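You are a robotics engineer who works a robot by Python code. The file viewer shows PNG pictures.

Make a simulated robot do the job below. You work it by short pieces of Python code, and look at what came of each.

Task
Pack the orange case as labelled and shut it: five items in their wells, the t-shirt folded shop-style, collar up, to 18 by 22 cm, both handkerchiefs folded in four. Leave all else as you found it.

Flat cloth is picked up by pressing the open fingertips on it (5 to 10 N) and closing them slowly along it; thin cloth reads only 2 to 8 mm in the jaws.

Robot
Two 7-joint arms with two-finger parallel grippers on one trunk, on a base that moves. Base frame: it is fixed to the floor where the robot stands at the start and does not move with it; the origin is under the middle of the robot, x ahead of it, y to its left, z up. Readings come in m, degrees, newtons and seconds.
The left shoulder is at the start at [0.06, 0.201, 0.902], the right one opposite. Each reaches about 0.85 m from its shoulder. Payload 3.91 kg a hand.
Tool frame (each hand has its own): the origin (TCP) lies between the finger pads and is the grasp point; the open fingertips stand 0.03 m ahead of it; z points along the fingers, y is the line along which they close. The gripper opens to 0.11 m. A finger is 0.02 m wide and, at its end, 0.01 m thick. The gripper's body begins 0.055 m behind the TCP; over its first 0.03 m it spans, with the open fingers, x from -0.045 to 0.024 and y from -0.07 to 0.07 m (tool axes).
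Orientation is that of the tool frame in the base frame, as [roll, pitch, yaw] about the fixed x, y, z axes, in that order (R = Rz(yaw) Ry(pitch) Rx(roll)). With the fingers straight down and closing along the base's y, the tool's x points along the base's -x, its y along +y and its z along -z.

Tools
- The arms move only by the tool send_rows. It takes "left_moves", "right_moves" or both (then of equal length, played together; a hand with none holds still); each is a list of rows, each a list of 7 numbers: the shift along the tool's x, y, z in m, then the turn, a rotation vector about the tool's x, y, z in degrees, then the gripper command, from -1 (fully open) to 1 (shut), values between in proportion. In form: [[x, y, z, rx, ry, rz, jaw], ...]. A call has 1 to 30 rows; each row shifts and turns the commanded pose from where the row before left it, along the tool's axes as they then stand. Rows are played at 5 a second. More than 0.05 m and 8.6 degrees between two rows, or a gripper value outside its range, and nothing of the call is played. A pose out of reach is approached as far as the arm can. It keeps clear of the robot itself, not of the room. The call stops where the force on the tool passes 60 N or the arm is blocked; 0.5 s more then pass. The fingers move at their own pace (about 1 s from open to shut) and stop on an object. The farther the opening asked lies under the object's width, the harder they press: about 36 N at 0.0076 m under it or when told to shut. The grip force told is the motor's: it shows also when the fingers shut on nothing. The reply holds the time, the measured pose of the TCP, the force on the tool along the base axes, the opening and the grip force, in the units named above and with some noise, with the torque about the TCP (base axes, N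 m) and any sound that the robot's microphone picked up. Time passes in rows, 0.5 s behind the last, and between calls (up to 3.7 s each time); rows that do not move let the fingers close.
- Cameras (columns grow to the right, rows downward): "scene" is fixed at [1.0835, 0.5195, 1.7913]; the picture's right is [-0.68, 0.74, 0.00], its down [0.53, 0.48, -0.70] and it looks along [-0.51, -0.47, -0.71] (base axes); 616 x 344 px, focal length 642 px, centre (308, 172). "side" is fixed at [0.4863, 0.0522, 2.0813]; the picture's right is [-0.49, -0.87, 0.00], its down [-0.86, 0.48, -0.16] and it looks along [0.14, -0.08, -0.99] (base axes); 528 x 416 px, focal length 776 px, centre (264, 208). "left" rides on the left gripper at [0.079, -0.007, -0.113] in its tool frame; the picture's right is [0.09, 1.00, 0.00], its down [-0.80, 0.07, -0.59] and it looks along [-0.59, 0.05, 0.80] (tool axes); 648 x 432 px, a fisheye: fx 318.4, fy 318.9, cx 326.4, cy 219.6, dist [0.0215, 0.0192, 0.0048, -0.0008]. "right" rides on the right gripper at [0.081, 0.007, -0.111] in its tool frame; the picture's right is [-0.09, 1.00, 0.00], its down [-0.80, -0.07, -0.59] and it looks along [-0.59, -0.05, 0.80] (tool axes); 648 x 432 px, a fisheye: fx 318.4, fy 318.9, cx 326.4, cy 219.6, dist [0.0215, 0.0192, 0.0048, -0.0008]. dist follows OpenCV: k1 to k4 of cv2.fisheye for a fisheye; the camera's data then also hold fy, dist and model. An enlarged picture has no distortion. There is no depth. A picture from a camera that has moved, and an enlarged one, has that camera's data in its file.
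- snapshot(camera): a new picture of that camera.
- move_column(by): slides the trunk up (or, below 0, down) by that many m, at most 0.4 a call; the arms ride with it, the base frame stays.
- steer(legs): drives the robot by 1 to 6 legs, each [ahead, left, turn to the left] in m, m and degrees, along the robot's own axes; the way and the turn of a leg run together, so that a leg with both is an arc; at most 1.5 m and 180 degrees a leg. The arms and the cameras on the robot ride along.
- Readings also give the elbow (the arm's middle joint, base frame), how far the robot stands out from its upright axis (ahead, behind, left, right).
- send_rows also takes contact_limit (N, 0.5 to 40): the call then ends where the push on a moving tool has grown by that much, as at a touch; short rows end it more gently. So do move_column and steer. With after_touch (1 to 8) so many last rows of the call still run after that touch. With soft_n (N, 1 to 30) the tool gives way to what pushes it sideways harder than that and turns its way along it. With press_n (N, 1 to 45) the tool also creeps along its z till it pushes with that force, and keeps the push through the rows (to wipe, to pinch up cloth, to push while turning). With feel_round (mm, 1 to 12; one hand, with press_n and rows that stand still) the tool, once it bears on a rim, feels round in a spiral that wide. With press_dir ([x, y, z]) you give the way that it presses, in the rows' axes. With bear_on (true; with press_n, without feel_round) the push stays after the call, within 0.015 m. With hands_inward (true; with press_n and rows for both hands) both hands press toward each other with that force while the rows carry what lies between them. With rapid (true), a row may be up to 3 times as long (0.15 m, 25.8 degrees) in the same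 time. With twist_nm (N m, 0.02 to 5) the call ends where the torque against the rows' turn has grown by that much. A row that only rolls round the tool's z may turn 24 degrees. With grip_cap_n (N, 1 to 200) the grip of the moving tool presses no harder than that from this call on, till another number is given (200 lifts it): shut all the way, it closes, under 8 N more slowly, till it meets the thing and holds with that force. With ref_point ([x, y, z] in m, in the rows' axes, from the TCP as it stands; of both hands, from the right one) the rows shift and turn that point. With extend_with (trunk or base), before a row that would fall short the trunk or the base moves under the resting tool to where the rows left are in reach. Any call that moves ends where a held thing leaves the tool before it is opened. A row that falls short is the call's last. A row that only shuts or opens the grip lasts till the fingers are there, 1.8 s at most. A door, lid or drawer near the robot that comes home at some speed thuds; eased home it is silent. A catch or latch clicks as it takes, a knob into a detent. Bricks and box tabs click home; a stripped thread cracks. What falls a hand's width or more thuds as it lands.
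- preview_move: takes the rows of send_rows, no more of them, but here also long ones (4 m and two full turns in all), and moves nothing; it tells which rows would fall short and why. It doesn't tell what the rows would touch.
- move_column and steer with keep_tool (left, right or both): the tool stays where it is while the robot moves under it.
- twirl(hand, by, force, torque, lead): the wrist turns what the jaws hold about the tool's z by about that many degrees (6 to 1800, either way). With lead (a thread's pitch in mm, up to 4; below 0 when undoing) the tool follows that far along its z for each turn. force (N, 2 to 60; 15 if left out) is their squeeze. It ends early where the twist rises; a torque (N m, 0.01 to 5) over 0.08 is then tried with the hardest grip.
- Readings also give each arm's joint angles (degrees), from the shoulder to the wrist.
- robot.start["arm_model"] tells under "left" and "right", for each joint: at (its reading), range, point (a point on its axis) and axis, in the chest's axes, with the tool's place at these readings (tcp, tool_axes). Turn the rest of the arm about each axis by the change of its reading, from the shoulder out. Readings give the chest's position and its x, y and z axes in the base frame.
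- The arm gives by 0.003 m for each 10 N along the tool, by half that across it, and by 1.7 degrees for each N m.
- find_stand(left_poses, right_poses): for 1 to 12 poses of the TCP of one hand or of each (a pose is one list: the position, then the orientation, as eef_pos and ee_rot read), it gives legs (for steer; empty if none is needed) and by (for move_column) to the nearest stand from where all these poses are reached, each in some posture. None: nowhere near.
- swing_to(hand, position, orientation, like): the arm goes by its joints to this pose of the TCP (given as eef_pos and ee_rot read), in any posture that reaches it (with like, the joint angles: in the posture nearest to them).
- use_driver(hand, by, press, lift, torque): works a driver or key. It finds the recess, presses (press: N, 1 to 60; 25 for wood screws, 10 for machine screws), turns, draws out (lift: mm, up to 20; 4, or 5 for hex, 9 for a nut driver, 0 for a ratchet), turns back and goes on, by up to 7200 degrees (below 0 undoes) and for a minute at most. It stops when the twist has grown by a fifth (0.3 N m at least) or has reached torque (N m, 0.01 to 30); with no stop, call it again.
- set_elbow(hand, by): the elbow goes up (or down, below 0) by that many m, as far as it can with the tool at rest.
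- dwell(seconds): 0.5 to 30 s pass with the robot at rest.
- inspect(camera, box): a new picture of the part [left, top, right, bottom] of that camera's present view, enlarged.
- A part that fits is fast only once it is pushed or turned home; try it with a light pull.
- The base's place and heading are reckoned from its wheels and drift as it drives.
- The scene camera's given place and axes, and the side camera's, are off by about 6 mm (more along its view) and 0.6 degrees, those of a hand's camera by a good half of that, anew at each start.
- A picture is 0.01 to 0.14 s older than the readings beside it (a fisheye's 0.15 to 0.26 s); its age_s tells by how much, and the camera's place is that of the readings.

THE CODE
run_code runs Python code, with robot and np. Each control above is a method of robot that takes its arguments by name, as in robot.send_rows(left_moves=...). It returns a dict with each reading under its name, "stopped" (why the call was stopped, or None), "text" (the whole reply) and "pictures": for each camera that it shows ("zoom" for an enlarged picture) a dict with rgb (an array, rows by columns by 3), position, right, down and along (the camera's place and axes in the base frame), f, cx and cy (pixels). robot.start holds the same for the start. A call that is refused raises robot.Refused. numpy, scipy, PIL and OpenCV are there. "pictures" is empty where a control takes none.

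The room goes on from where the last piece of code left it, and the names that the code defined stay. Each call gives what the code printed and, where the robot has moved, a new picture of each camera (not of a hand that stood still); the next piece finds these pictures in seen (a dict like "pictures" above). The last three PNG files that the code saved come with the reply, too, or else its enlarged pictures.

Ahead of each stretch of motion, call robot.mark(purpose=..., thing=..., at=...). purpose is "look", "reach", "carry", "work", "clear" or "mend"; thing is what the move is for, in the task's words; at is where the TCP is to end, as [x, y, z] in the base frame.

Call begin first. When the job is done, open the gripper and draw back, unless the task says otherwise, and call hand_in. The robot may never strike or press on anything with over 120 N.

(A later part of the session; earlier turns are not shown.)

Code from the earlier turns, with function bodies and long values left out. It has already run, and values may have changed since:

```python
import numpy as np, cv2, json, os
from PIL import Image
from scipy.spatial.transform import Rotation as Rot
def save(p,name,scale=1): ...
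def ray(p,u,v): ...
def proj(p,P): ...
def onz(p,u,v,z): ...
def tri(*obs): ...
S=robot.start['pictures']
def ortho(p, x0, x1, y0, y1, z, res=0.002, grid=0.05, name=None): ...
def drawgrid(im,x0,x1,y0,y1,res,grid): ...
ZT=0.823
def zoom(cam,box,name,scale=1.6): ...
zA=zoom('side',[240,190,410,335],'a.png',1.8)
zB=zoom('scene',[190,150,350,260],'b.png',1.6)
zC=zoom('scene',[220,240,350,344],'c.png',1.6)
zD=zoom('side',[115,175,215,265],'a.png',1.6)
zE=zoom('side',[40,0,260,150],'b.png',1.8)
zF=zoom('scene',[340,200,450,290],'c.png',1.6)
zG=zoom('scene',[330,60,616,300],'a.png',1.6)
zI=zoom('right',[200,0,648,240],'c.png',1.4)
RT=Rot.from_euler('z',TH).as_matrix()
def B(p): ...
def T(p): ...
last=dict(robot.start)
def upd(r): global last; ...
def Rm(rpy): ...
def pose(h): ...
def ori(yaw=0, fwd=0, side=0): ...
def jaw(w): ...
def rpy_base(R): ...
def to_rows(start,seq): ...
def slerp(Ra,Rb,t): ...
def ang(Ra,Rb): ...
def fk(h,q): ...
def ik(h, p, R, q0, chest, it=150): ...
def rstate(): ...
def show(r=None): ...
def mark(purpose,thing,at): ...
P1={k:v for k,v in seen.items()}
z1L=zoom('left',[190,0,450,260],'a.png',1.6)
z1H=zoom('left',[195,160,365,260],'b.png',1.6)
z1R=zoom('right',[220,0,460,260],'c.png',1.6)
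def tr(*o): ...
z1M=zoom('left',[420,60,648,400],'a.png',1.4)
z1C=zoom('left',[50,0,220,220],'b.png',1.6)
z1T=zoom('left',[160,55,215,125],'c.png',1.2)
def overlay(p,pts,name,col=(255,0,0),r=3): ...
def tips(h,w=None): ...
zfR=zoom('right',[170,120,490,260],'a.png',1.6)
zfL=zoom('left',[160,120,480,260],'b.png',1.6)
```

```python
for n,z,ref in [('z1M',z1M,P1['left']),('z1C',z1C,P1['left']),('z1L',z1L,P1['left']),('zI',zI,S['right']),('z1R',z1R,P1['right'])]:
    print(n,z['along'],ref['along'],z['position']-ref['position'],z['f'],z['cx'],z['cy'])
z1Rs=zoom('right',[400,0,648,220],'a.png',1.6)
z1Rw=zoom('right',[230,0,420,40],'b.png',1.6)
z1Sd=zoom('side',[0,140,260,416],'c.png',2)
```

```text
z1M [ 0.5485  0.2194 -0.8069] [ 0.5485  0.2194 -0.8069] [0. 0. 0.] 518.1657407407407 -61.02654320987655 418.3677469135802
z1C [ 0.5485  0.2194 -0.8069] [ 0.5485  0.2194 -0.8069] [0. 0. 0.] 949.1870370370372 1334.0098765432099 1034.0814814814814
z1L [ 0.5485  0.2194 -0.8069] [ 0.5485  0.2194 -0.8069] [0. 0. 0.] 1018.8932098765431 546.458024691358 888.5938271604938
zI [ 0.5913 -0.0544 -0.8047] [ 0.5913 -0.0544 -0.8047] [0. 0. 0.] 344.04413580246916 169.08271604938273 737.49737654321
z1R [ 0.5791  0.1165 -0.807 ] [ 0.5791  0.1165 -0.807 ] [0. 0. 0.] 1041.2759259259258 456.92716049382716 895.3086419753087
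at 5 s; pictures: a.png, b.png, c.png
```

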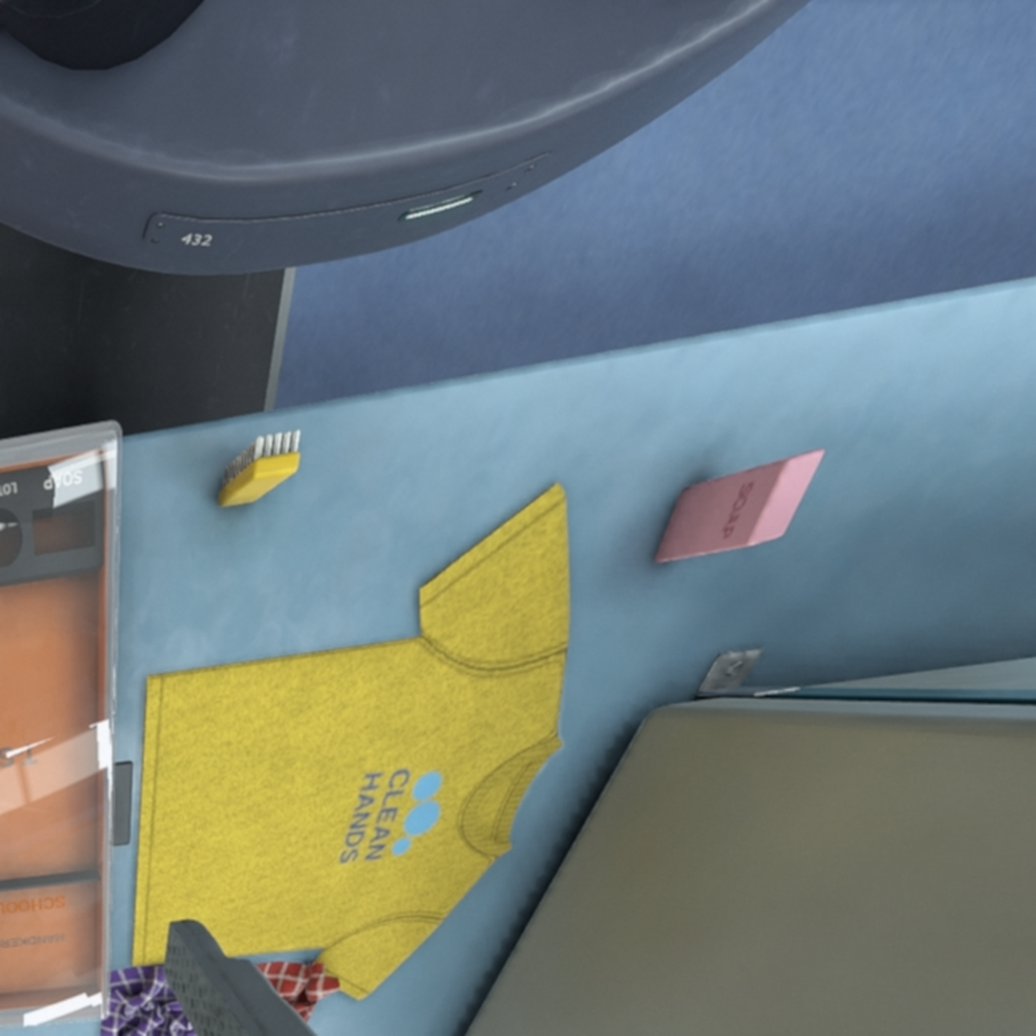

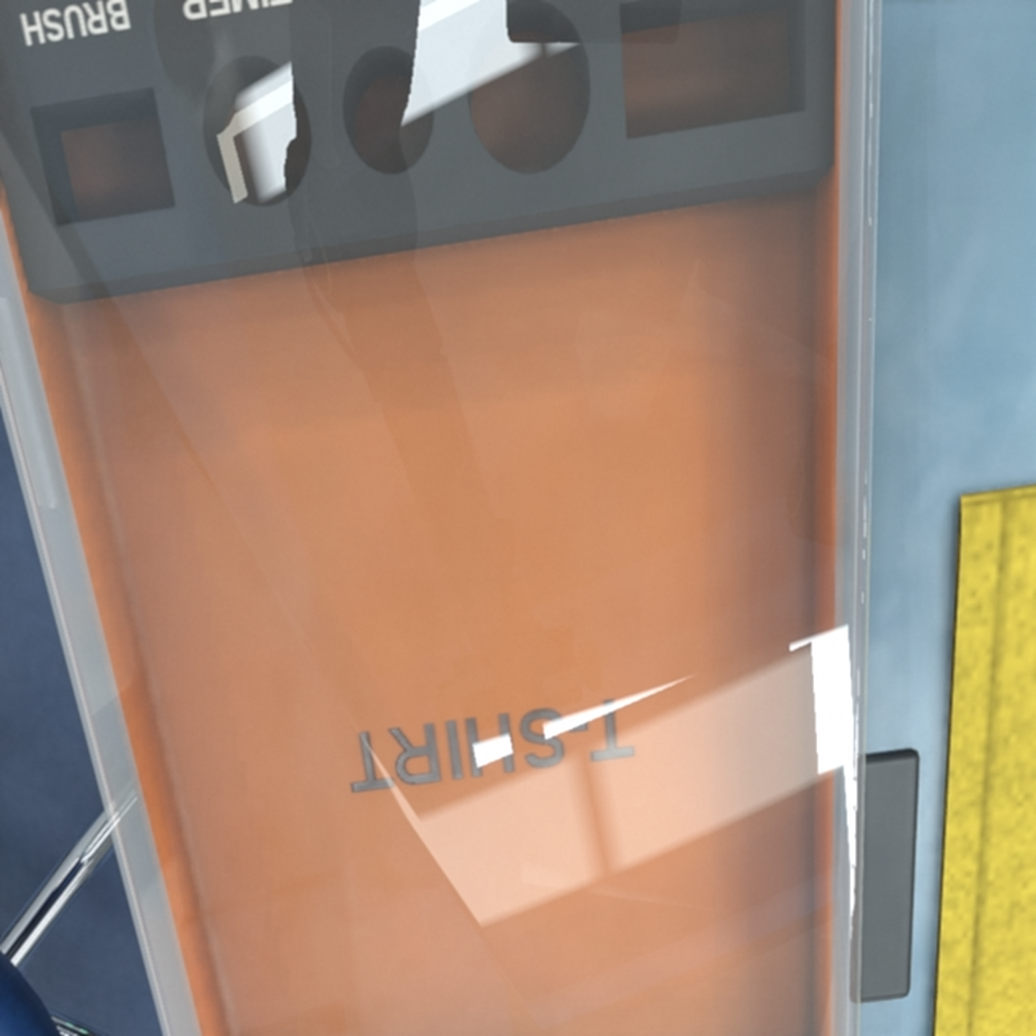

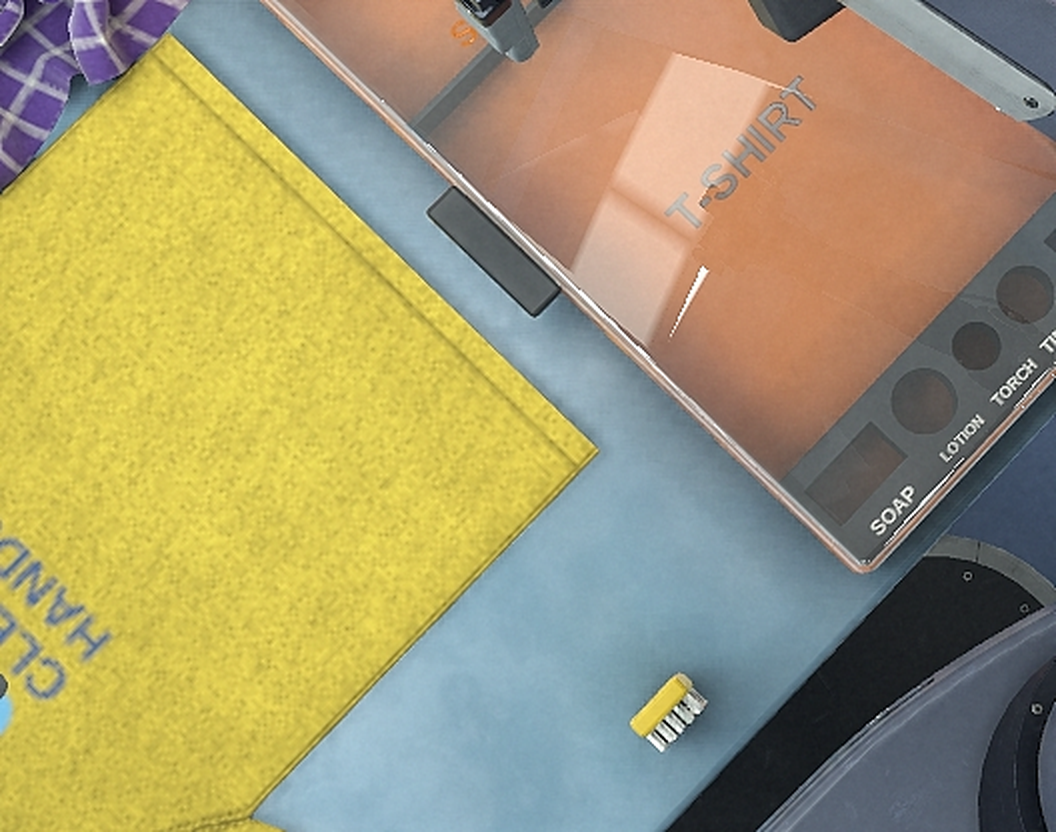

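```python
fa=zoom('right',[190,150,245,205],'a.png',0.8); fb=zoom('right',[415,135,470,190],'a.png',0.8)
fc=zoom('left',[180,135,235,190],'a.png',0.8); fd=zoom('left',[415,155,470,210],'a.png',0.8)
Image.fromarray(np.vstack([np.hstack([fa['rgb'],fb['rgb']]),np.hstack([fc['rgb'],fd['rgb']])])).save('a.png'); print(fa['rgb'].shape)
```

```text
(518, 518, 3)
at 5 s; pictures: a.png
```

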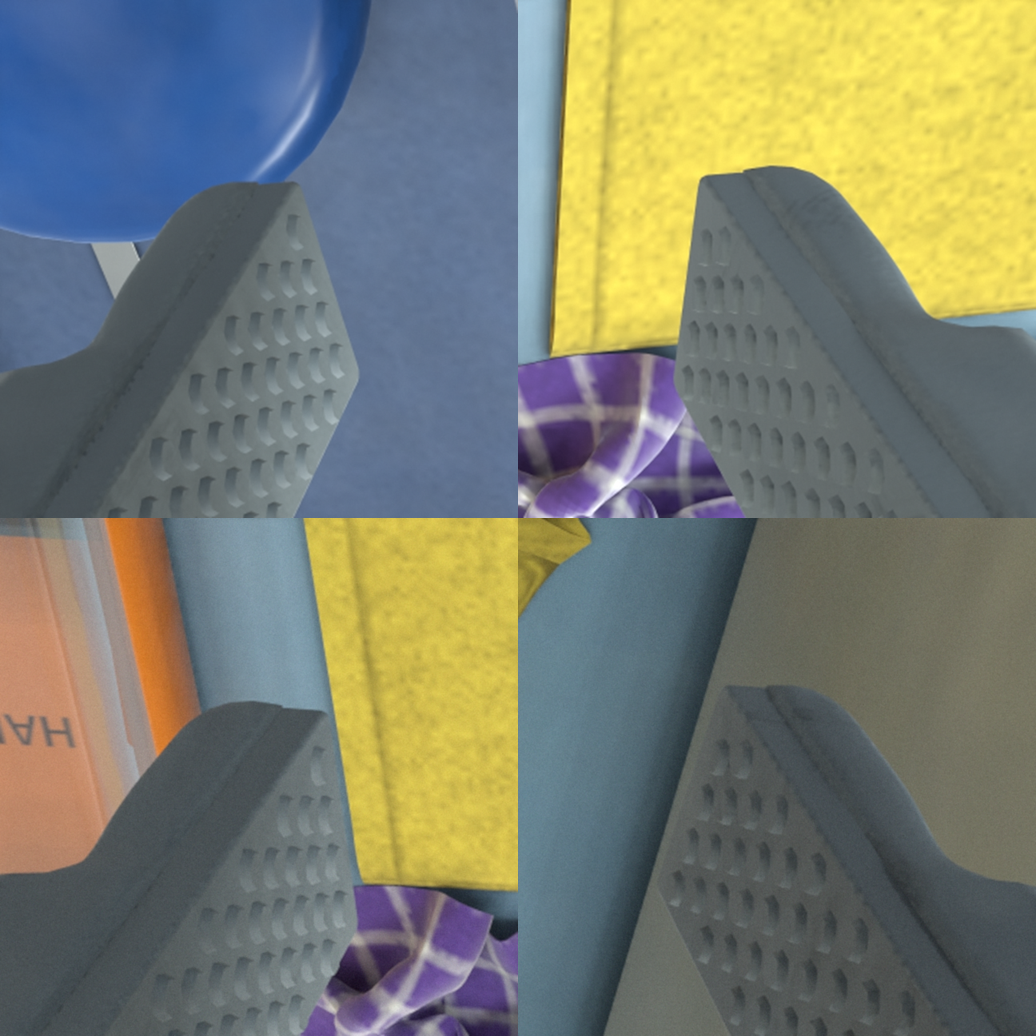

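```python
from scipy.optimize import least_squares
def tag(p,cam,st): p['cam']=cam; p['st']=st; return p
for p in (zA,zD,zE,z1Sd,S['side']): tag(p,'side',0)
for p in (zB,zC,zF,zG,S['scene']): tag(p,'scene',0)
tag(S['left'],'left',0); tag(S['right'],'right',0); tag(zI,'right',0)
for p in (z1L,z1H,z1C,z1T,z1M,zfL,fc,fd,P1['left']): tag(p,'left',1)
for p in (z1R,z1Rs,z1Rw,zfR,fa,fb,P1['right']): tag(p,'right',1)
OB={
'hemN':[(z1L,108,197),(z1R,774,121),(z1Rw,962,494),(z1Rs,148,676),(z1C,926,390),(z1Sd,599,451),(zC,711,292),(S['left'],274,186)],
'hemF':[(z1L,192,748),(z1R,742,746),(z1Sd,169,33),(zE,66,652)],
'pitN':[(z1L,597,231),(z1Rs,421,637),(z1Sd,250,817),(zI,710,596)],
'slN1':[(z1L,573,148),(z1Rs,420,588),(zI,709,565),(S['scene'],469,330),(S['left'],427,137)],
'slN2':[(z1L,768,18),(z1Rs,557,483),(zI,877,457),(S['left'],481,92),(S['scene'],531,324)],
'b1':[(z1L,668,498),(z1Rs,427,786),(zI,719,687)],'b2':[(z1L,673,556),(z1Rs,422,818),(zI,710,706)],'b3':[(z1L,649,602),(z1Rs,401,847),(zI,688,728)],
'colN':[(z1L,884,469),(z1Rs,565,744),(zI,876,624)],'colF':[(z1L,843,636),(z1Rs,512,849),(zI,813,705)],'slF2':[(z1L,643,877),(z1Rs,359,999),(zI,648,823)],
'T1':[(z1R,537,309),(z1Rw,635,756),(z1C,746,502),(z1Sd,664,211),(zC,319,306)],
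'T2':[(z1R,330,336),(z1Rw,351,793),(z1C,566,491),(z1Sd,800,75),(zC,46,196)],
'H1':[(z1R,594,693),(z1C,865,835),(zE,340,564)],
'soapFR':[(zA,290,463),(zB,617,372),(z1Rw,627,138),(z1C,625,135)],
'soapFL':[(zA,175,583),(z1Rw,805,110)],
'soapNR':[(zA,351,524),(zB,648,323),(z1C,610,58)],
'brFL':[(zA,585,154),(zB,314,256),(z1Rw,175,207),(z1C,336,107)],
'brFR':[(zA,665,73),(zB,235,228),(z1Rw,57,226),(z1C,254,101)],
'brNR':[(zA,719,127),(zB,266,188),(z1Rw,32,107),(z1C,228,27)],
'brNL':[(zA,639,208),(zB,345,215),(z1Rw,154,88),(z1C,313,35)],
'lotion':[(zA,380,429),(zB,568,324)],'torch':[(zA,469,334),(zB,476,290),(z1Rw,388,110),(z1C,471,83)],'timer':[(zA,553,246),(zB,389,258),(z1Rw,258,131),(z1C,388,77)],
'tabN':[(zD,513,514),(zC,549,296),(z1R,741,306),(z1T,394,230)],'tabF':[(zD,255,260),(zC,436,502),(z1R,734,483),(z1T,468,622)],
}
FLAT=['hemN','hemF','pitN','slN1','slN2','b1','b2','b3','colN','colF','slF2']
def toolpts(h): p,R=pose(h); return B(p),RT@R
PR,PL=toolpts('right'),toolpts('left')
TOOLOB=[(fa,PR,(1,-1),297,183),(fa,PR,(-1,-1),359,377),(fb,PR,(1,1),703-518,176),(fb,PR,(-1,1),675-518,385),
        (fc,PL,(1,-1),326,711-518),(fc,PL,(-1,-1),358,920-518),(fd,PL,(1,1),725-518,686-518),(fd,PL,(-1,1),658-518,886-518)]
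CAMS=['left','right','scene','side']
def corr(p,ce,se=None):
    q=dict(p); A=np.array([p['right'],p['down'],p['along']]).T
    U,_,Vt=np.linalg.svd(A); A=U@Vt
    pos=np.array(p['position'])+A@ce[3:]; A=A@Rot.from_rotvec(ce[:3]).as_matrix()
    if se is not None:
        Rz=Rot.from_euler('z',se[2]).as_matrix(); c=np.array([0.3,0.1,0]); pos=Rz@(pos-c)+c+np.array([se[0],se[1],0]); A=Rz@A
    q['position']=pos; q['right'],q['down'],q['along']=A.T; return q
def solveBA(NST):
    names=list(OB); L0=np.array([tri(*[(o[0].get('raw',o[0]),o[1],o[2]) for o in OB[n]])[0] for n in names])
    def unpack(x):
        ce={c:x[6*i:6*i+6] for i,c in enumerate(CAMS)}; se=np.vstack([np.zeros(3),x[24:24+3*(NST-1)].reshape(-1,3)]); k=24+3*(NST-1)
        return ce,se,x[k:k+3],x[k+3],x[k+4:].reshape(-1,3)
    def res(x):
        ce,se,ft,zt,L=unpack(x); r=[]; cache={}
        def cp(p):
            p=p.get('raw',p)
            if id(p) not in cache: cache[id(p)]=corr(p,ce[p['cam']],se[p['st']] if p['cam'] in('left','right') else None)
            return cache[id(p)]
        for n,X in zip(names,L):
            for p,u,v in OB[n]:
                o,d=ray(cp(p),u,v); w=X-o; dist=np.linalg.norm(w)
                r+=list((w/dist-d)/np.hypot(1.5/p['f']*(1 if 'cam' in p else 1),0.0006/dist))
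            if n in FLAT: r.append((X[2]-zt)/0.0007)
        for p,(tp,tR),(sx,sy),u,v in TOOLOB:
            q=corr(p,ce[p['cam']]); X=tp+tR@np.array([sx*(0.01+ft[0]),sy*(0.055+ft[1]),0.03+ft[2]])
            o,d=ray(q,u,v); w=X-o; r+=list((w/np.linalg.norm(w)-d)/0.002)
        for c in CAMS:
            s=(np.radians(0.35),0.0035) if c in('left','right') else (np.radians(0.6),0.007)
            r+=list(ce[c][:3]/s[0])+list(ce[c][3:]/s[1])
        r+=list((se[1:]/np.array([0.015,0.015,0.025])).ravel())+list(ft/np.array([0.001,0.0005,0.001]))
        return np.array(r)
    x0=np.r_[np.zeros(24+3*(NST-1)+3),0.823,L0.ravel()]
    s=least_squares(res,x0,loss='soft_l1',x_scale=0.003,max_nfev=30)
    ce,se,ft,zt,L=unpack(s.x)
    print('rms',np.sqrt(np.mean(s.fun**2)),'ft',ft,'zt',zt)
    for c in CAMS: print(c,np.degrees(ce[c][:3]).round(2),(ce[c][3:]*1000).round(1))
    print('stands',se*[1000,1000,57.3])
    return ce,se,zt,dict(zip(names,L))
CE,SE,zt,LM=solveBA(2)
def to_st(X,se):
    Rz=Rot.from_euler('z',se[2]).as_matrix(); c=np.array([0.3,0.1,0]); return Rz.T@(X-c-np.array([se[0],se[1],0]))+c
for n,X in LM.items(): print(n,T(X),T(to_st(X,SE[1])))
```

```text
rms 0.4078588812821358 ft [-0.0005  0.0001  0.0001] zt 0.8186622333664858
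left [-0.36  0.56  0.09] [-1.1  1.1  3.9]
right [ 0.    0.09 -0.08] [-0.6  7.2 -2.5]
scene [-0.2  -0.57  0.42] [-1.6  2.2  0. ]
side [ 0.08  0.31 -0.31] [-2.3  0.3  4.5]
stands [[  0.       0.       0.    ]
 [-16.0468  -5.9448  -1.1056]]
hemN [ 0.6071 -0.0714  0.8186] [ 0.6256 -0.0642  0.8186]
hemF [ 0.939  -0.065   0.8188] [ 0.9574 -0.0514  0.8188]
pitN [0.6008 0.1903 0.8186] [0.6144 0.1973 0.8186]
slN1 [0.5656 0.1743 0.8187] [0.5794 0.1806 0.8187]
slN2 [0.5065 0.2645 0.8186] [0.5187 0.2697 0.8186]
b1 [0.738  0.2505 0.8187] [0.7504 0.2601 0.8187]
b2 [0.7736 0.2592 0.8187] [0.7858 0.2695 0.8187]
b3 [0.8054 0.248  0.8187] [0.8178 0.2589 0.8187]
colN [0.7098 0.3811 0.8186] [0.7197 0.3901 0.8186]
colF [0.819  0.3832 0.8186] [0.8288 0.3944 0.8186]
slF2 [1.0294 0.2751 0.8186] [1.0413 0.2904 0.8186]
T1 [ 0.6731 -0.1862  0.8239] [ 0.6939 -0.1777  0.8239]
T2 [ 0.6751 -0.2928  0.8225] [ 0.698  -0.2843  0.8225]
H1 [ 0.8883 -0.1617  0.8239] [ 0.9086 -0.1491  0.8239]
soapFR [ 0.5136 -0.1823  0.8552] [ 0.5344 -0.1769  0.8552]
soapFL [ 0.5128 -0.1317  0.8547] [ 0.5325 -0.1263  0.8547]
soapNR [ 0.4873 -0.1821  0.8551] [ 0.508  -0.1772  0.8551]
brFL [ 0.5153 -0.3139  0.8574] [ 0.5386 -0.3084  0.8574]
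brFR [ 0.5158 -0.3497  0.857 ] [ 0.5397 -0.3442  0.857 ]
brNR [ 0.4916 -0.3496  0.8564] [ 0.5156 -0.3446  0.8564]
brNL [ 0.4914 -0.3136  0.8571] [ 0.5147 -0.3087  0.8571]
lotion [ 0.5011 -0.2091  0.8554] [ 0.5224 -0.204   0.8554]
torch [ 0.5017 -0.2491  0.8557] [ 0.5238 -0.2439  0.8557]
timer [ 0.5024 -0.2868  0.856 ] [ 0.5252 -0.2816  0.856 ]
tabN [ 0.6725 -0.0968  0.8866] [ 0.6915 -0.0884  0.8866]
tabF [ 0.7502 -0.0959  0.8858] [ 0.7692 -0.0859  0.8858]
at 5 s; pictures: none, as the robot has not moved
```

```python
TH=np.radians(17.05); RT=Rot.from_euler('z',TH).as_matrix()
ST=1; SE=[np.array(s) for s in SE]; CC=np.array([0.3,0.1,0])
def true_p(p,se=None):
    se=SE[ST] if se is None else se
    return Rot.from_euler('z',se[2]).as_matrix()@(np.asarray(p,float)-CC)+CC+np.array([se[0],se[1],0])
def true_R(R): return Rot.from_euler('z',SE[ST][2]).as_matrix()@R
def pose(h): return T(true_p(last[h+'_eef_pos'])), RT.T@true_R(Rm(last[h+'_ee_rot']))
def odo(p): return to_st(B(p),SE[ST])
def odoR(R): return Rot.from_matrix(Rot.from_euler('z',SE[ST][2]).as_matrix().T@RT@R).as_euler('xyz',degrees=True)
def mark(purpose,thing,at): robot.mark(purpose=purpose,thing=thing,at=[float(x) for x in odo(at)])
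def rstate():
    c=T(true_p(last['chest position'])); a=last['chest axes'][0]
    return np.array([c[0],c[1],c[2],np.degrees(np.arctan2(a[1],a[0])+SE[ST][2]-TH)])
def fx(p):
    p=p.get('raw',p); q=corr(p,CE[p['cam']],SE[p['st']] if p['cam'] in('left','right') else None); q['raw']=p; return q
_zoom=zoom
def zoom(cam,box,name,scale=1.6): return fx(tag(_zoom(cam,box,name,scale),cam,ST))
def tr(*o):
    X,e=tri(*[(fx(a),u,v) for a,u,v in o]); return T(X),e
def oz(p,u,v,z): return T(onz(fx(p),u,v,z))
def show(r=None):
    if r is not None:
        upd(r)
        if r.get('stopped'): print('STOPPED:',r['stopped'])
        known=('t:','left_','right_','trunk travel','robot x','stands out','chest ')
        for l in r['text'].split('\n'):
            if l.strip() and not l.startswith(known): print('  |',l)
    for h in ('left','right'):
        p,R=pose(h); print(h,'p',p,'z',R[:,2].round(3),'y',R[:,1].round(3),'w',last[h+'_grip_width'],'gf',last[h+'_grip_force'],'F',T(last[h+'_wrist_force']).round(1),'el',T(true_p(last[h+'_elbow'])).round(2),'q',last[h+'_joint angles'])
    print('robot',rstate(),'t',last['t'],last['trunk travel left (down, up)'])
show()
for n,X in LM.items(): print(n,T(X))
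print('hinge far a',tr((z1C,520,792),(z1R,256,698),(zE,778,233)))
print('hinge far b',tr((z1C,552,857),(z1R,272,770),(zE,680,150)))
print('hinge near b',tr((z1C,282,272),(z1Rw,48,505),(zB,100,312)))
print('rim near right',tr((zA,812,152),(zB,268,123)))
print('rim far right',tr((zE,545,55),(z1R,303,853),(z1C,597,937)))
print('lid far right',tr((zE,530,3),(z1R,296,893),(z1C,562,968)))
print('lid near left',tr((zA,281,703),(zB,815,235),(z1Rs,117,424)))
print('div right top',tr((zE,856,345),(z1R,252,607),(z1C,510,710)))
print('tab in near',tr((zD,578,452),(zC,497,278),(z1T,287,228)))
print('tab in far',tr((zD,317,198),(zC,378,477),(z1T,372,617)))
```

```text
left p [0.6383 0.1529 1.3675] z [-0.005 -0.002 -1.   ] y [ 0.024  1.    -0.002] w 0.1099 gf 0.0 F [ 0.8  0.3 -0.5] el [0.37 0.26 1.45] q [-28.0, 16.4, 0.1, 57.9, -19.4, 114.2, 21.5]
right p [ 0.6711 -0.233   1.3104] z [-0.005 -0.003 -1.   ] y [ 0.024  1.    -0.003] w 0.1099 gf 0.2 F [ 0.9  0.3 -0.9] el [ 0.37 -0.29  1.44] q [-15.5, 17.4, 1.9, 63.4, -20.5, 104.6, 13.1]
robot [ 0.2241 -0.0038  1.1269 -1.3805] t 4.8 [-0.571, 0.019]
hemN [ 0.6061 -0.0793  0.8186]
hemF [ 0.938  -0.0773  0.8188]
pitN [0.6033 0.1824 0.8186]
slN1 [0.5678 0.1669 0.8187]
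slN2 [0.51   0.2579 0.8186]
b1 [0.7413 0.2408 0.8187]
b2 [0.7769 0.2491 0.8187]
b3 [0.8086 0.2374 0.8187]
colN [0.7147 0.3717 0.8186]
colF [0.824  0.3724 0.8186]
slF2 [1.0329 0.2616 0.8186]
T1 [ 0.6706 -0.195   0.8239]
T2 [ 0.6712 -0.3016  0.8225]
H1 [ 0.8861 -0.1733  0.8239]
soapFR [ 0.5112 -0.189   0.8552]
soapFL [ 0.511  -0.1384  0.8547]
soapNR [ 0.4849 -0.1885  0.8551]
brFL [ 0.5112 -0.3206  0.8574]
brFR [ 0.5111 -0.3564  0.857 ]
brNR [ 0.487  -0.356   0.8564]
brNL [ 0.4872 -0.32    0.8571]
lotion [ 0.4984 -0.2157  0.8554]
torch [ 0.4984 -0.2556  0.8557]
timer [ 0.4986 -0.2934  0.856 ]
tabN [ 0.6711 -0.1056  0.8866]
tabF [ 0.7489 -0.1057  0.8858]
hinge far a (array([ 0.8473, -0.3749,  0.8661]), [0.6, 1.2, 1.7])
hinge far b (array([ 0.8966, -0.3747,  0.8647]), [0.3, 0.4, 0.4])
hinge near b (array([ 0.5754, -0.3765,  0.8636]), [0.6, 0.8, 0.6])
rim near right (array([ 0.4616, -0.3689,  0.8639]), [0.7, 0.7])
rim far right (array([ 0.9593, -0.3666,  0.8666]), [1.6, 1.5, 0.4])
lid far right (array([ 0.9616, -0.3673,  0.9068]), [1.2, 0.6, 0.6])
lid near left (array([ 0.4623, -0.1315,  0.9104]), [2.0, 1.5, 1.4])
div right top (array([ 0.7972, -0.3673,  0.854 ]), [0.6, 0.8, 0.5])
tab in near (array([ 0.6712, -0.1248,  0.8868]), [0.4, 0.4, 0.7])
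tab in far (array([ 0.7488, -0.1252,  0.8866]), [0.7, 0.6, 1.0])
at 5 s; pictures: none, as the robot has not moved
```

```python
from scipy.interpolate import PchipInterpolator
JAW={'left':-1.0,'right':-1.0}
def dense(start,j0,wps,N=400):
    P=[np.asarray(start[0],float)]; Rs=[start[1]]; J=[j0]
    for w in wps:
        P.append(np.asarray(w[0],float) if w[0] is not None else P[-1]); Rs.append(w[1] if len(w)>1 and w[1] is not None else Rs[-1]); J.append(w[2] if len(w)>2 and w[2] is not None else J[-1])
    return P,Rs,J
def plan(spec,step=0.044,astep=7.5,ease=0.35,nmin=2,lin=False,starts=None):
    # spec: {hand:[(p,R,jaw),...]} same number of waypoints for both hands
    D={h:dense(starts[h] if starts else pose(h),JAW[h],w) for h,w in spec.items()}
    K=len(next(iter(D.values()))[0])
    seg=[max(max(np.linalg.norm(P[i+1]-P[i])/step,ang(Rs[i],Rs[i+1])/astep,1e-3) for P,Rs,J in D.values()) for i in range(K-1)]
    s=np.r_[0,np.cumsum(seg)]
    def at(h,x):
        P,Rs,J=D[h]; i=min(np.searchsorted(s,x,side='right')-1,K-2); t=(x-s[i])/(s[i+1]-s[i])
        p=F[h](x) if (K>2 and not lin) else P[i]+t*(P[i+1]-P[i])
        return p,slerp(Rs[i],Rs[i+1],t),J[i]+t*(J[i+1]-J[i])
    F={h:PchipInterpolator(s,np.array(D[h][0])) for h in D}
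    xs=np.linspace(0,s[-1],300); smp={h:[at(h,x) for x in xs] for h in D}
    c=np.r_[0,np.cumsum([max(max(np.linalg.norm(m[i+1][0]-m[i][0])/step,ang(m[i][1],m[i+1][1])/astep,1e-6) for m in smp.values()) for i in range(299)])]
    n=max(nmin,int(np.ceil(c[-1])))
    while True:
        w=np.ones(n)
        if n>=3 and ease: w[0]=0.55; w[-1]=ease
        if n>=5 and ease: w[-2]=0.7
        if w.sum()>=c[-1]: break
        n+=1
    cs=np.cumsum(w)/w.sum()*c[-1]
    return {h:[at(h,float(np.interp(x,c,xs))) for x in cs] for h in D}
def run(seqs,hold=0,prev=False,quiet=False,**kw):
    rows={h:to_rows(pose(h),sq+[sq[-1]]*hold) for h,sq in seqs.items()}
    n=len(next(iter(rows.values())))
    if prev:
        for k in range(0,1):
            if n>30:
                idx=np.unique(np.linspace(0,len(next(iter(seqs.values())))-1,30).astype(int)); rows={h:to_rows(pose(h),[sq[i] for i in idx]) for h,sq in seqs.items()}
            r=robot.preview_move(**{h+'_moves':v for h,v in rows.items()}); print(n,'rows;',r['text']); return r
    k=0
    while k<n:
        m=min(30,n-k)
        if k>0: rows2={h:to_rows(pose(h),(sq+[sq[-1]]*hold)[k:k+m]) for h,sq in seqs.items()}
        else: rows2={h:v[:m] for h,v in rows.items()}
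        r=robot.send_rows(**{h+'_moves':v for h,v in rows2.items()},**kw); upd(r)
        for h in rows2: JAW[h]=rows2[h][-1][6]
        k+=m
        if r.get('stopped'): break
    if not quiet or r.get('stopped'): show(r)
    return r
def go(spec,step=0.044,astep=7.5,ease=0.35,nmin=2,lin=False,**kw): return run(plan(spec,step,astep,ease,nmin,lin),**kw)
HINGE=np.array([0.710,-0.375,0.864]); G=np.array([0.710,-0.113,0.883])
Rg=ori(90,0,-50); TCPg=G-0.025*Rg[:,2]
spec={'right':[(TCPg-0.055*Rg[:,2]+[0,0,0.01],Rg,jaw(0.105))]}
go(spec,prev=True)
```

```text
15 rows; every row is in reach
at 5 s; pictures: scene, side
```

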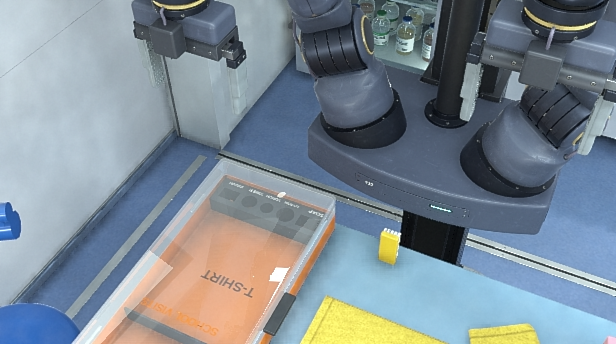

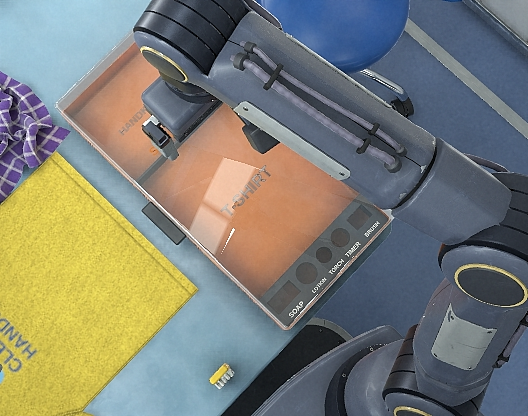

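```python
mark('reach','lid tab of the orange case',TCPg)
r=go(spec)
z2=zoom('right',[170,60,480,260],'a.png',1.4); overlay(z2,[G+[0.04,0.008,0.004],G+[-0.04,0.008,0.004],G+[0.04,-0.014,0.004],G+[-0.04,-0.014,0.004]],'a.png')
z2a=zoom('right',[0,0,140,300],'b.png',1.4); z2b=zoom('right',[510,0,648,300],'c.png',1.4)
```

```text
| right joints allow a turn about the tool's z of: [260.0, -150.0]
left p [0.6359 0.1529 1.3684] z [-0.003  0.    -1.   ] y [0.024 1.    0.   ] w 0.1099 gf 0.1 F [ 0.2 -0.1  0.2] el [0.37 0.26 1.45] q [-27.9, 16.7, 0.0, 57.6, -19.4, 114.2, 21.3]
right p [ 0.7076 -0.0529  0.9457] z [-0.    -0.767 -0.641] y [-1.     0.001 -0.001] w 0.1039 gf 0.0 F [0. 0. 0.] el [ 0.55 -0.09  1.27] q [-31.2, 73.9, 4.6, 69.4, -56.0, 94.0, -28.9]
robot [ 0.2204 -0.0036  1.127  -1.3822] t 9.2 [-0.571, 0.019]
at 9 s; pictures: scene, right, side, a.png, b.png, c.png
```

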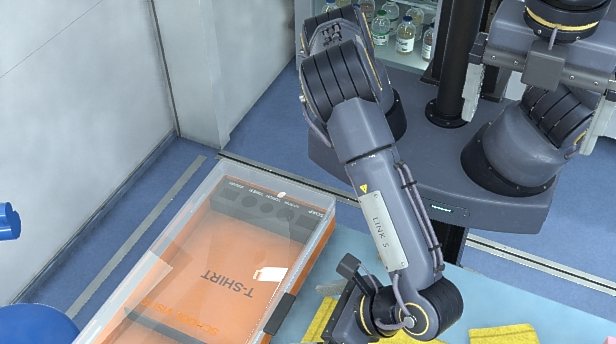

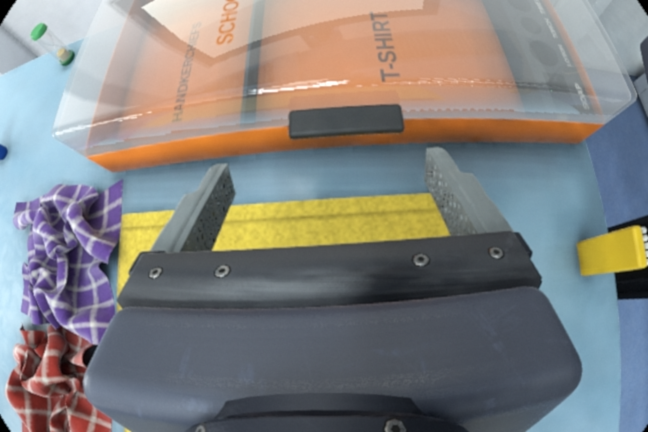

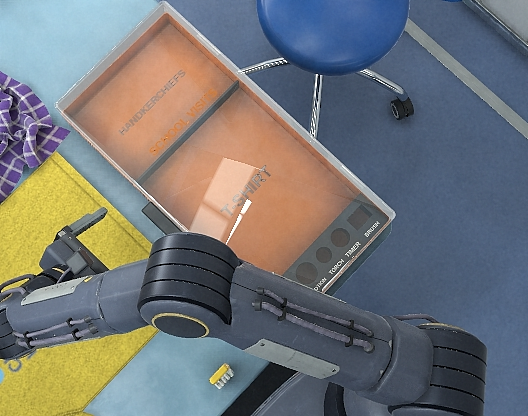

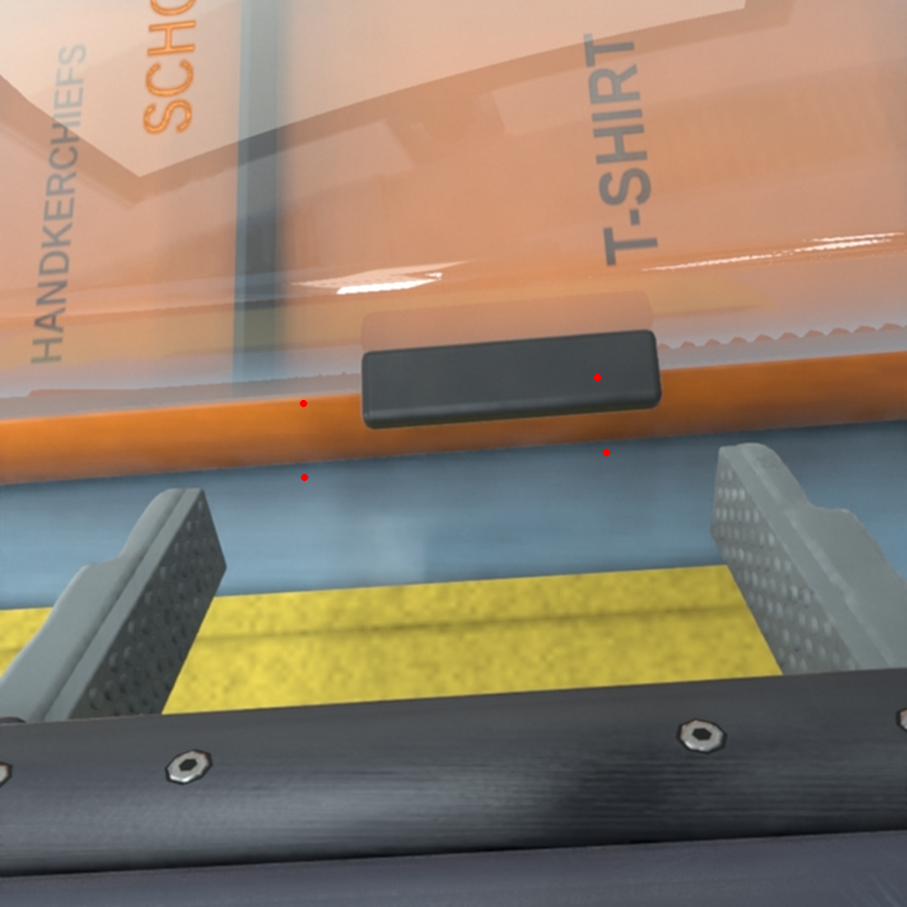

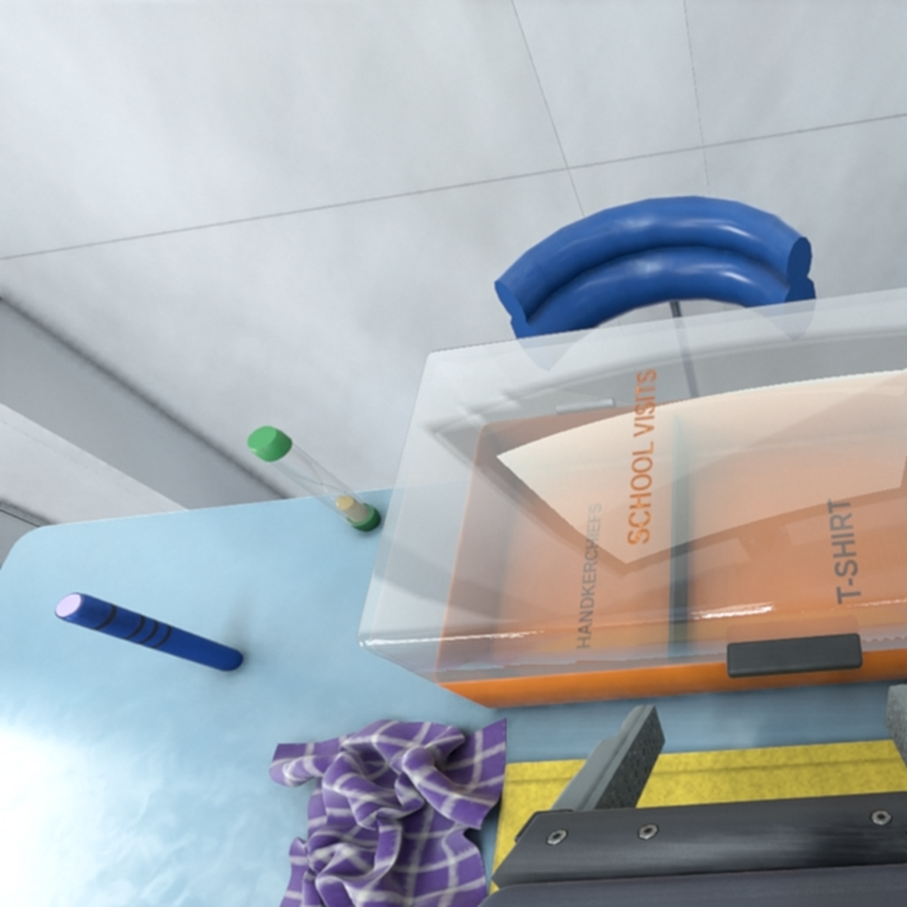

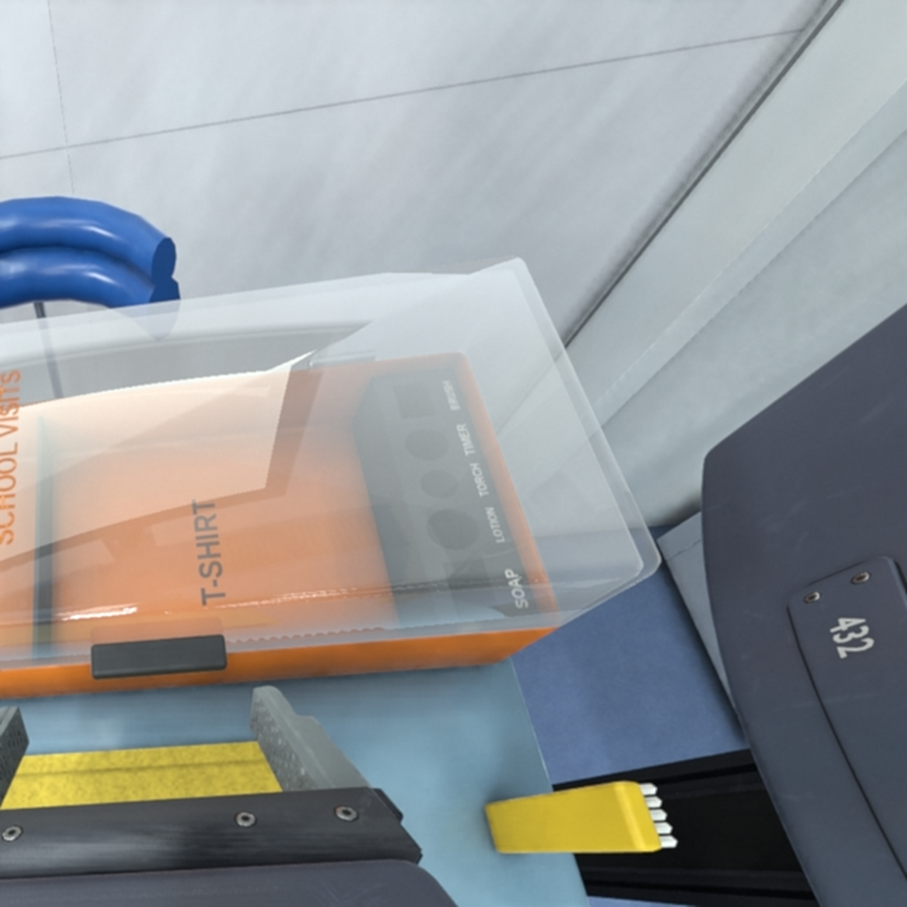

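```python
ST=3; SE+= [SE[1].copy(),np.zeros(3)]
for p in (z1R,z1Rs,z1Rw,zfR,fa,fb,P1['right']): p['st']=2
for p in (z2,z2a,z2b): p['raw']['st']=3
z3L=zoom('left',[190,0,450,260],'a.png',1.6)
z3C=zoom('left',[50,0,220,220],'b.png',1.6)
z3R=zoom('right',[20,180,160,432],'c.png',1.4)
```

```text
at 9 s; pictures: a.png, b.png, c.png
```

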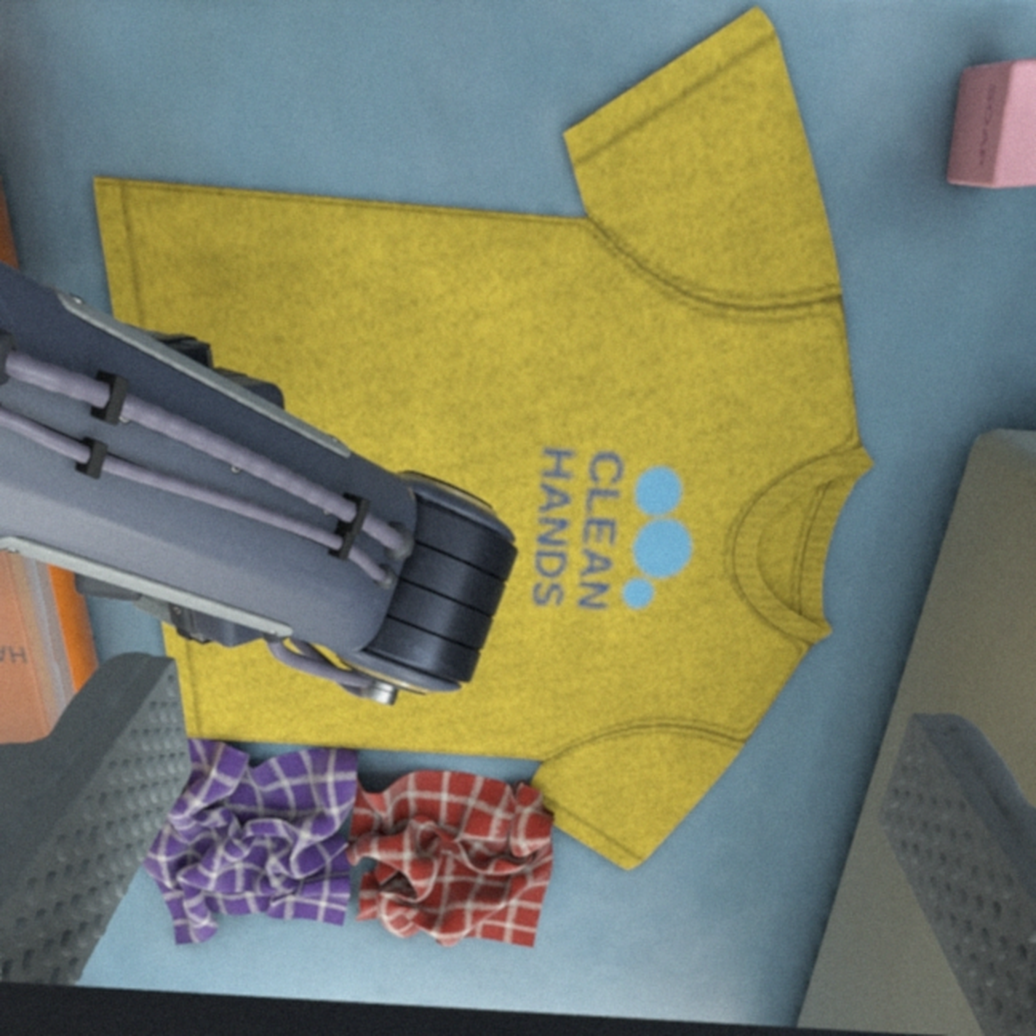

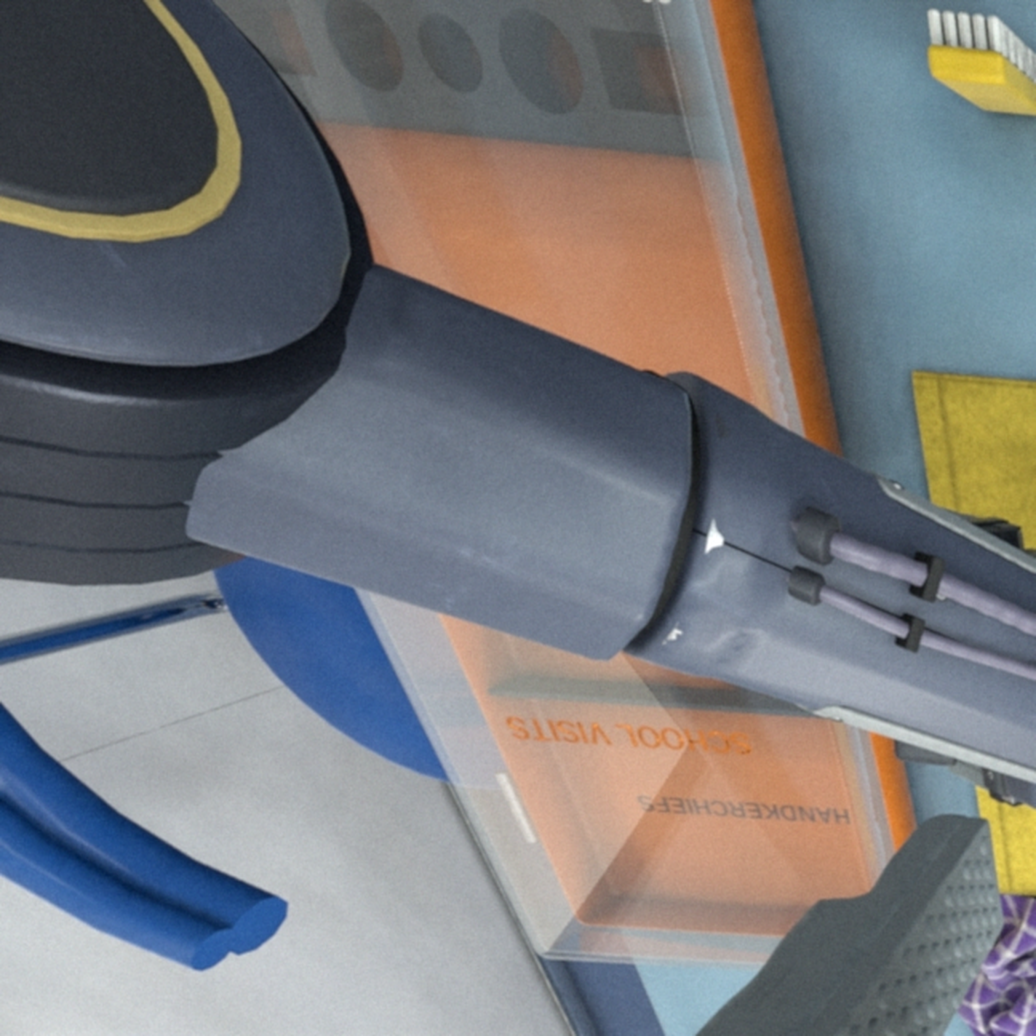

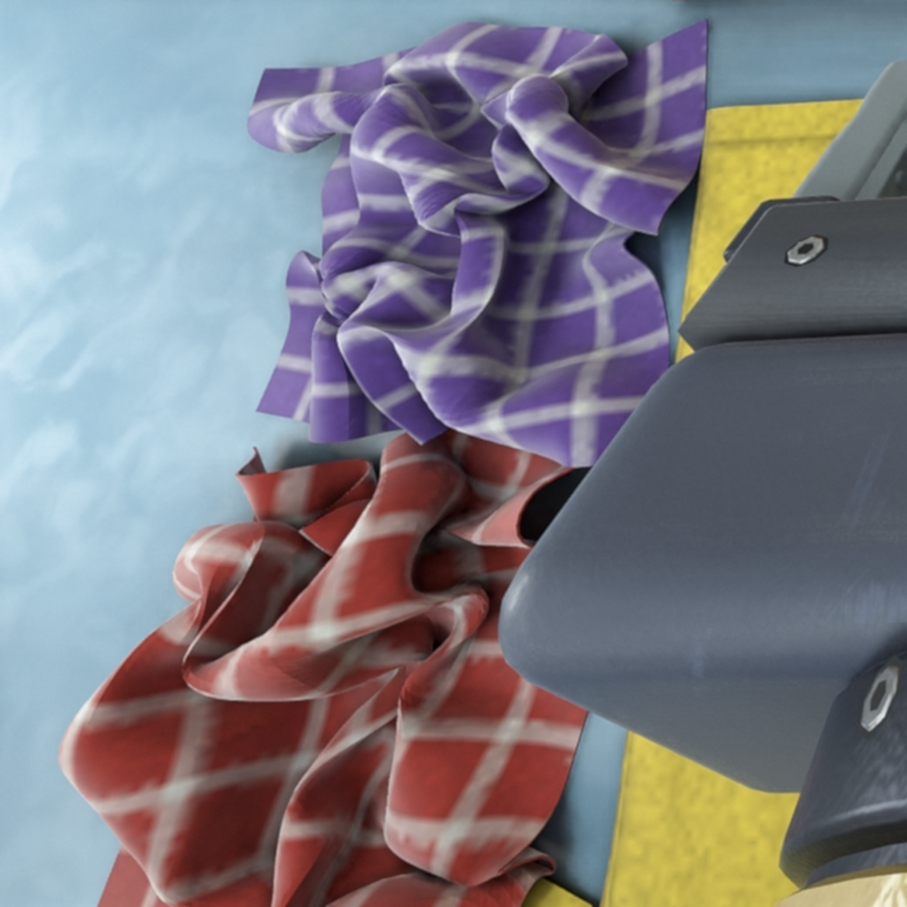

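```python
for n,o in dict(hemN=(94,178),hemF=(187,739),pitN=(587,220),slN1=(563,133),slN2=(760,6),b1=(659,490),b2=(662,548),b3=(638,593),colN=(875,462),colF=(832,629),slF2=(632,871)).items(): OB[n].append((z3L,*o))
OB['hemF'].append((z3R,706,107))
OB['hemN']+= [(z3C,913,372),(z2,728,566)]
OB['H1']+= [(z3C,849,821),(z2,31,361)]
OB['T1']+= [(z2,607,265)]; OB['T2']+=[(z2,584,35)]
OB['soapFR'].append((z3C,608,109)); OB['soapNR'].append((z3C,593,29))
OB['torch']+=[(z3C,451,53),(z2b,441,483)]; OB['lotion']+=[(z3C,541,61),(z2b,454,529)]; OB['timer']+=[(z3C,365,45),(z2b,428,444)]
OB['tabN'].append((z2,657,397)); OB['tabF'].append((z2,367,417))
OB['tabNi']=[(zD,578,452),(zC,497,278),(z1T,287,228),(z2,652,333)]
OB['tabFi']=[(zD,317,198),(zC,378,477),(z1T,372,617),(z2,365,354)]
OB['pFR']=[(z1H,168,694),(z3L,176,944),(z3R,264,69),(z2a,275,745)]
OB['pFL']=[(z1H,467,658),(z3L,345,924),(z3R,257,411)]
OB['pNR']=[(z1H,168,326),(z3R,707,19),(z2a,506,718),(zE,132,567)]
OB['rimFR']=[(zE,545,55),(z1R,303,853),(z1C,597,937),(z3C,579,921),(z2a,484,424)]
OB['rimNR']=[(zA,812,152),(zB,268,123),(z2b,465,354)]
OB['hingeFb']=[(z1C,552,857),(z1R,272,770),(zE,680,150),(z3C,533,842),(z2a,557,409)]
CE,SE,zt,LM=solveBA(4); SE=[np.array(s) for s in SE]
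for n,X in LM.items(): print(n,T(X))
show()
```

```text
rms 2.2744439485576664 ft [-0.0004  0.0004 -0.0008] zt 0.8212472614065293
left [ 0.03 -0.12  0.27] [0.9 2.8 2.4]
right [-0.22  0.1  -0.2 ] [-0.5  7.3 -4.5]
scene [-0.06 -0.6   0.7 ] [-1.  -0.1  1. ]
side [ 0.05  0.39 -0.19] [-0.5 -0.8  2.6]
stands [[  0.       0.       0.    ]
 [-13.2893  -5.8732  -0.6564]
 [-19.2219  -7.5397  -1.2738]
 [ -6.443   -1.0512  -0.0482]]
hemN [ 0.6035 -0.0819  0.8212]
hemF [ 0.9356 -0.0804  0.8215]
pitN [0.6014 0.18   0.8212]
slN1 [0.5654 0.1642 0.8213]
slN2 [0.508  0.2556 0.8211]
b1 [0.7387 0.2386 0.8213]
b2 [0.7742 0.2463 0.8213]
b3 [0.8053 0.2346 0.8213]
colN [0.7121 0.3687 0.8212]
colF [0.8202 0.3688 0.8212]
slF2 [1.0288 0.2587 0.8212]
T1 [ 0.6674 -0.1974  0.8286]
T2 [ 0.6678 -0.3037  0.8279]
H1 [ 0.8828 -0.1762  0.8272]
soapFR [ 0.5088 -0.1911  0.8608]
soapFL [ 0.5085 -0.1407  0.8583]
soapNR [ 0.4822 -0.1904  0.8599]
brFL [ 0.5084 -0.322   0.8635]
brFR [ 0.5084 -0.3576  0.8635]
brNR [ 0.4843 -0.3572  0.8628]
brNL [ 0.4846 -0.3215  0.8632]
lotion [ 0.4956 -0.2175  0.8607]
torch [ 0.4958 -0.2574  0.8613]
timer [ 0.496  -0.295   0.8618]
tabN [ 0.6683 -0.1083  0.8909]
tabF [ 0.7458 -0.1083  0.8899]
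tabNi [ 0.6685 -0.127   0.8912]
tabFi [ 0.7458 -0.1275  0.8906]
pFR [ 1.1228 -0.1061  0.8321]
pFL [1.1015 0.0294 0.8205]
pNR [ 0.943  -0.1203  0.8178]
rimFR [ 0.9562 -0.3691  0.8695]
rimNR [ 0.4586 -0.3701  0.8698]
hingeFb [ 0.8932 -0.3771  0.8688]
left p [0.6437 0.1609 1.3684] z [-0.003  0.    -1.   ] y [0.005 1.    0.   ] w 0.1099 gf 0.1 F [ 0.2 -0.1  0.2] el [0.38 0.26 1.45] q [-27.9, 16.7, 0.0, 57.6, -19.4, 114.2, 21.3]
right p [ 0.7193 -0.0435  0.9457] z [ 0.014 -0.767 -0.641] y [-1.    -0.017 -0.001] w 0.1039 gf 0.0 F [0. 0. 0.] el [ 0.57 -0.08  1.27] q [-31.2, 73.9, 4.6, 69.4, -56.0, 94.0, -28.9]
robot [ 0.2312 -0.0032  1.127  -0.3248] t 9.2 [-0.571, 0.019]
at 9 s; pictures: none, as the robot has not moved
```

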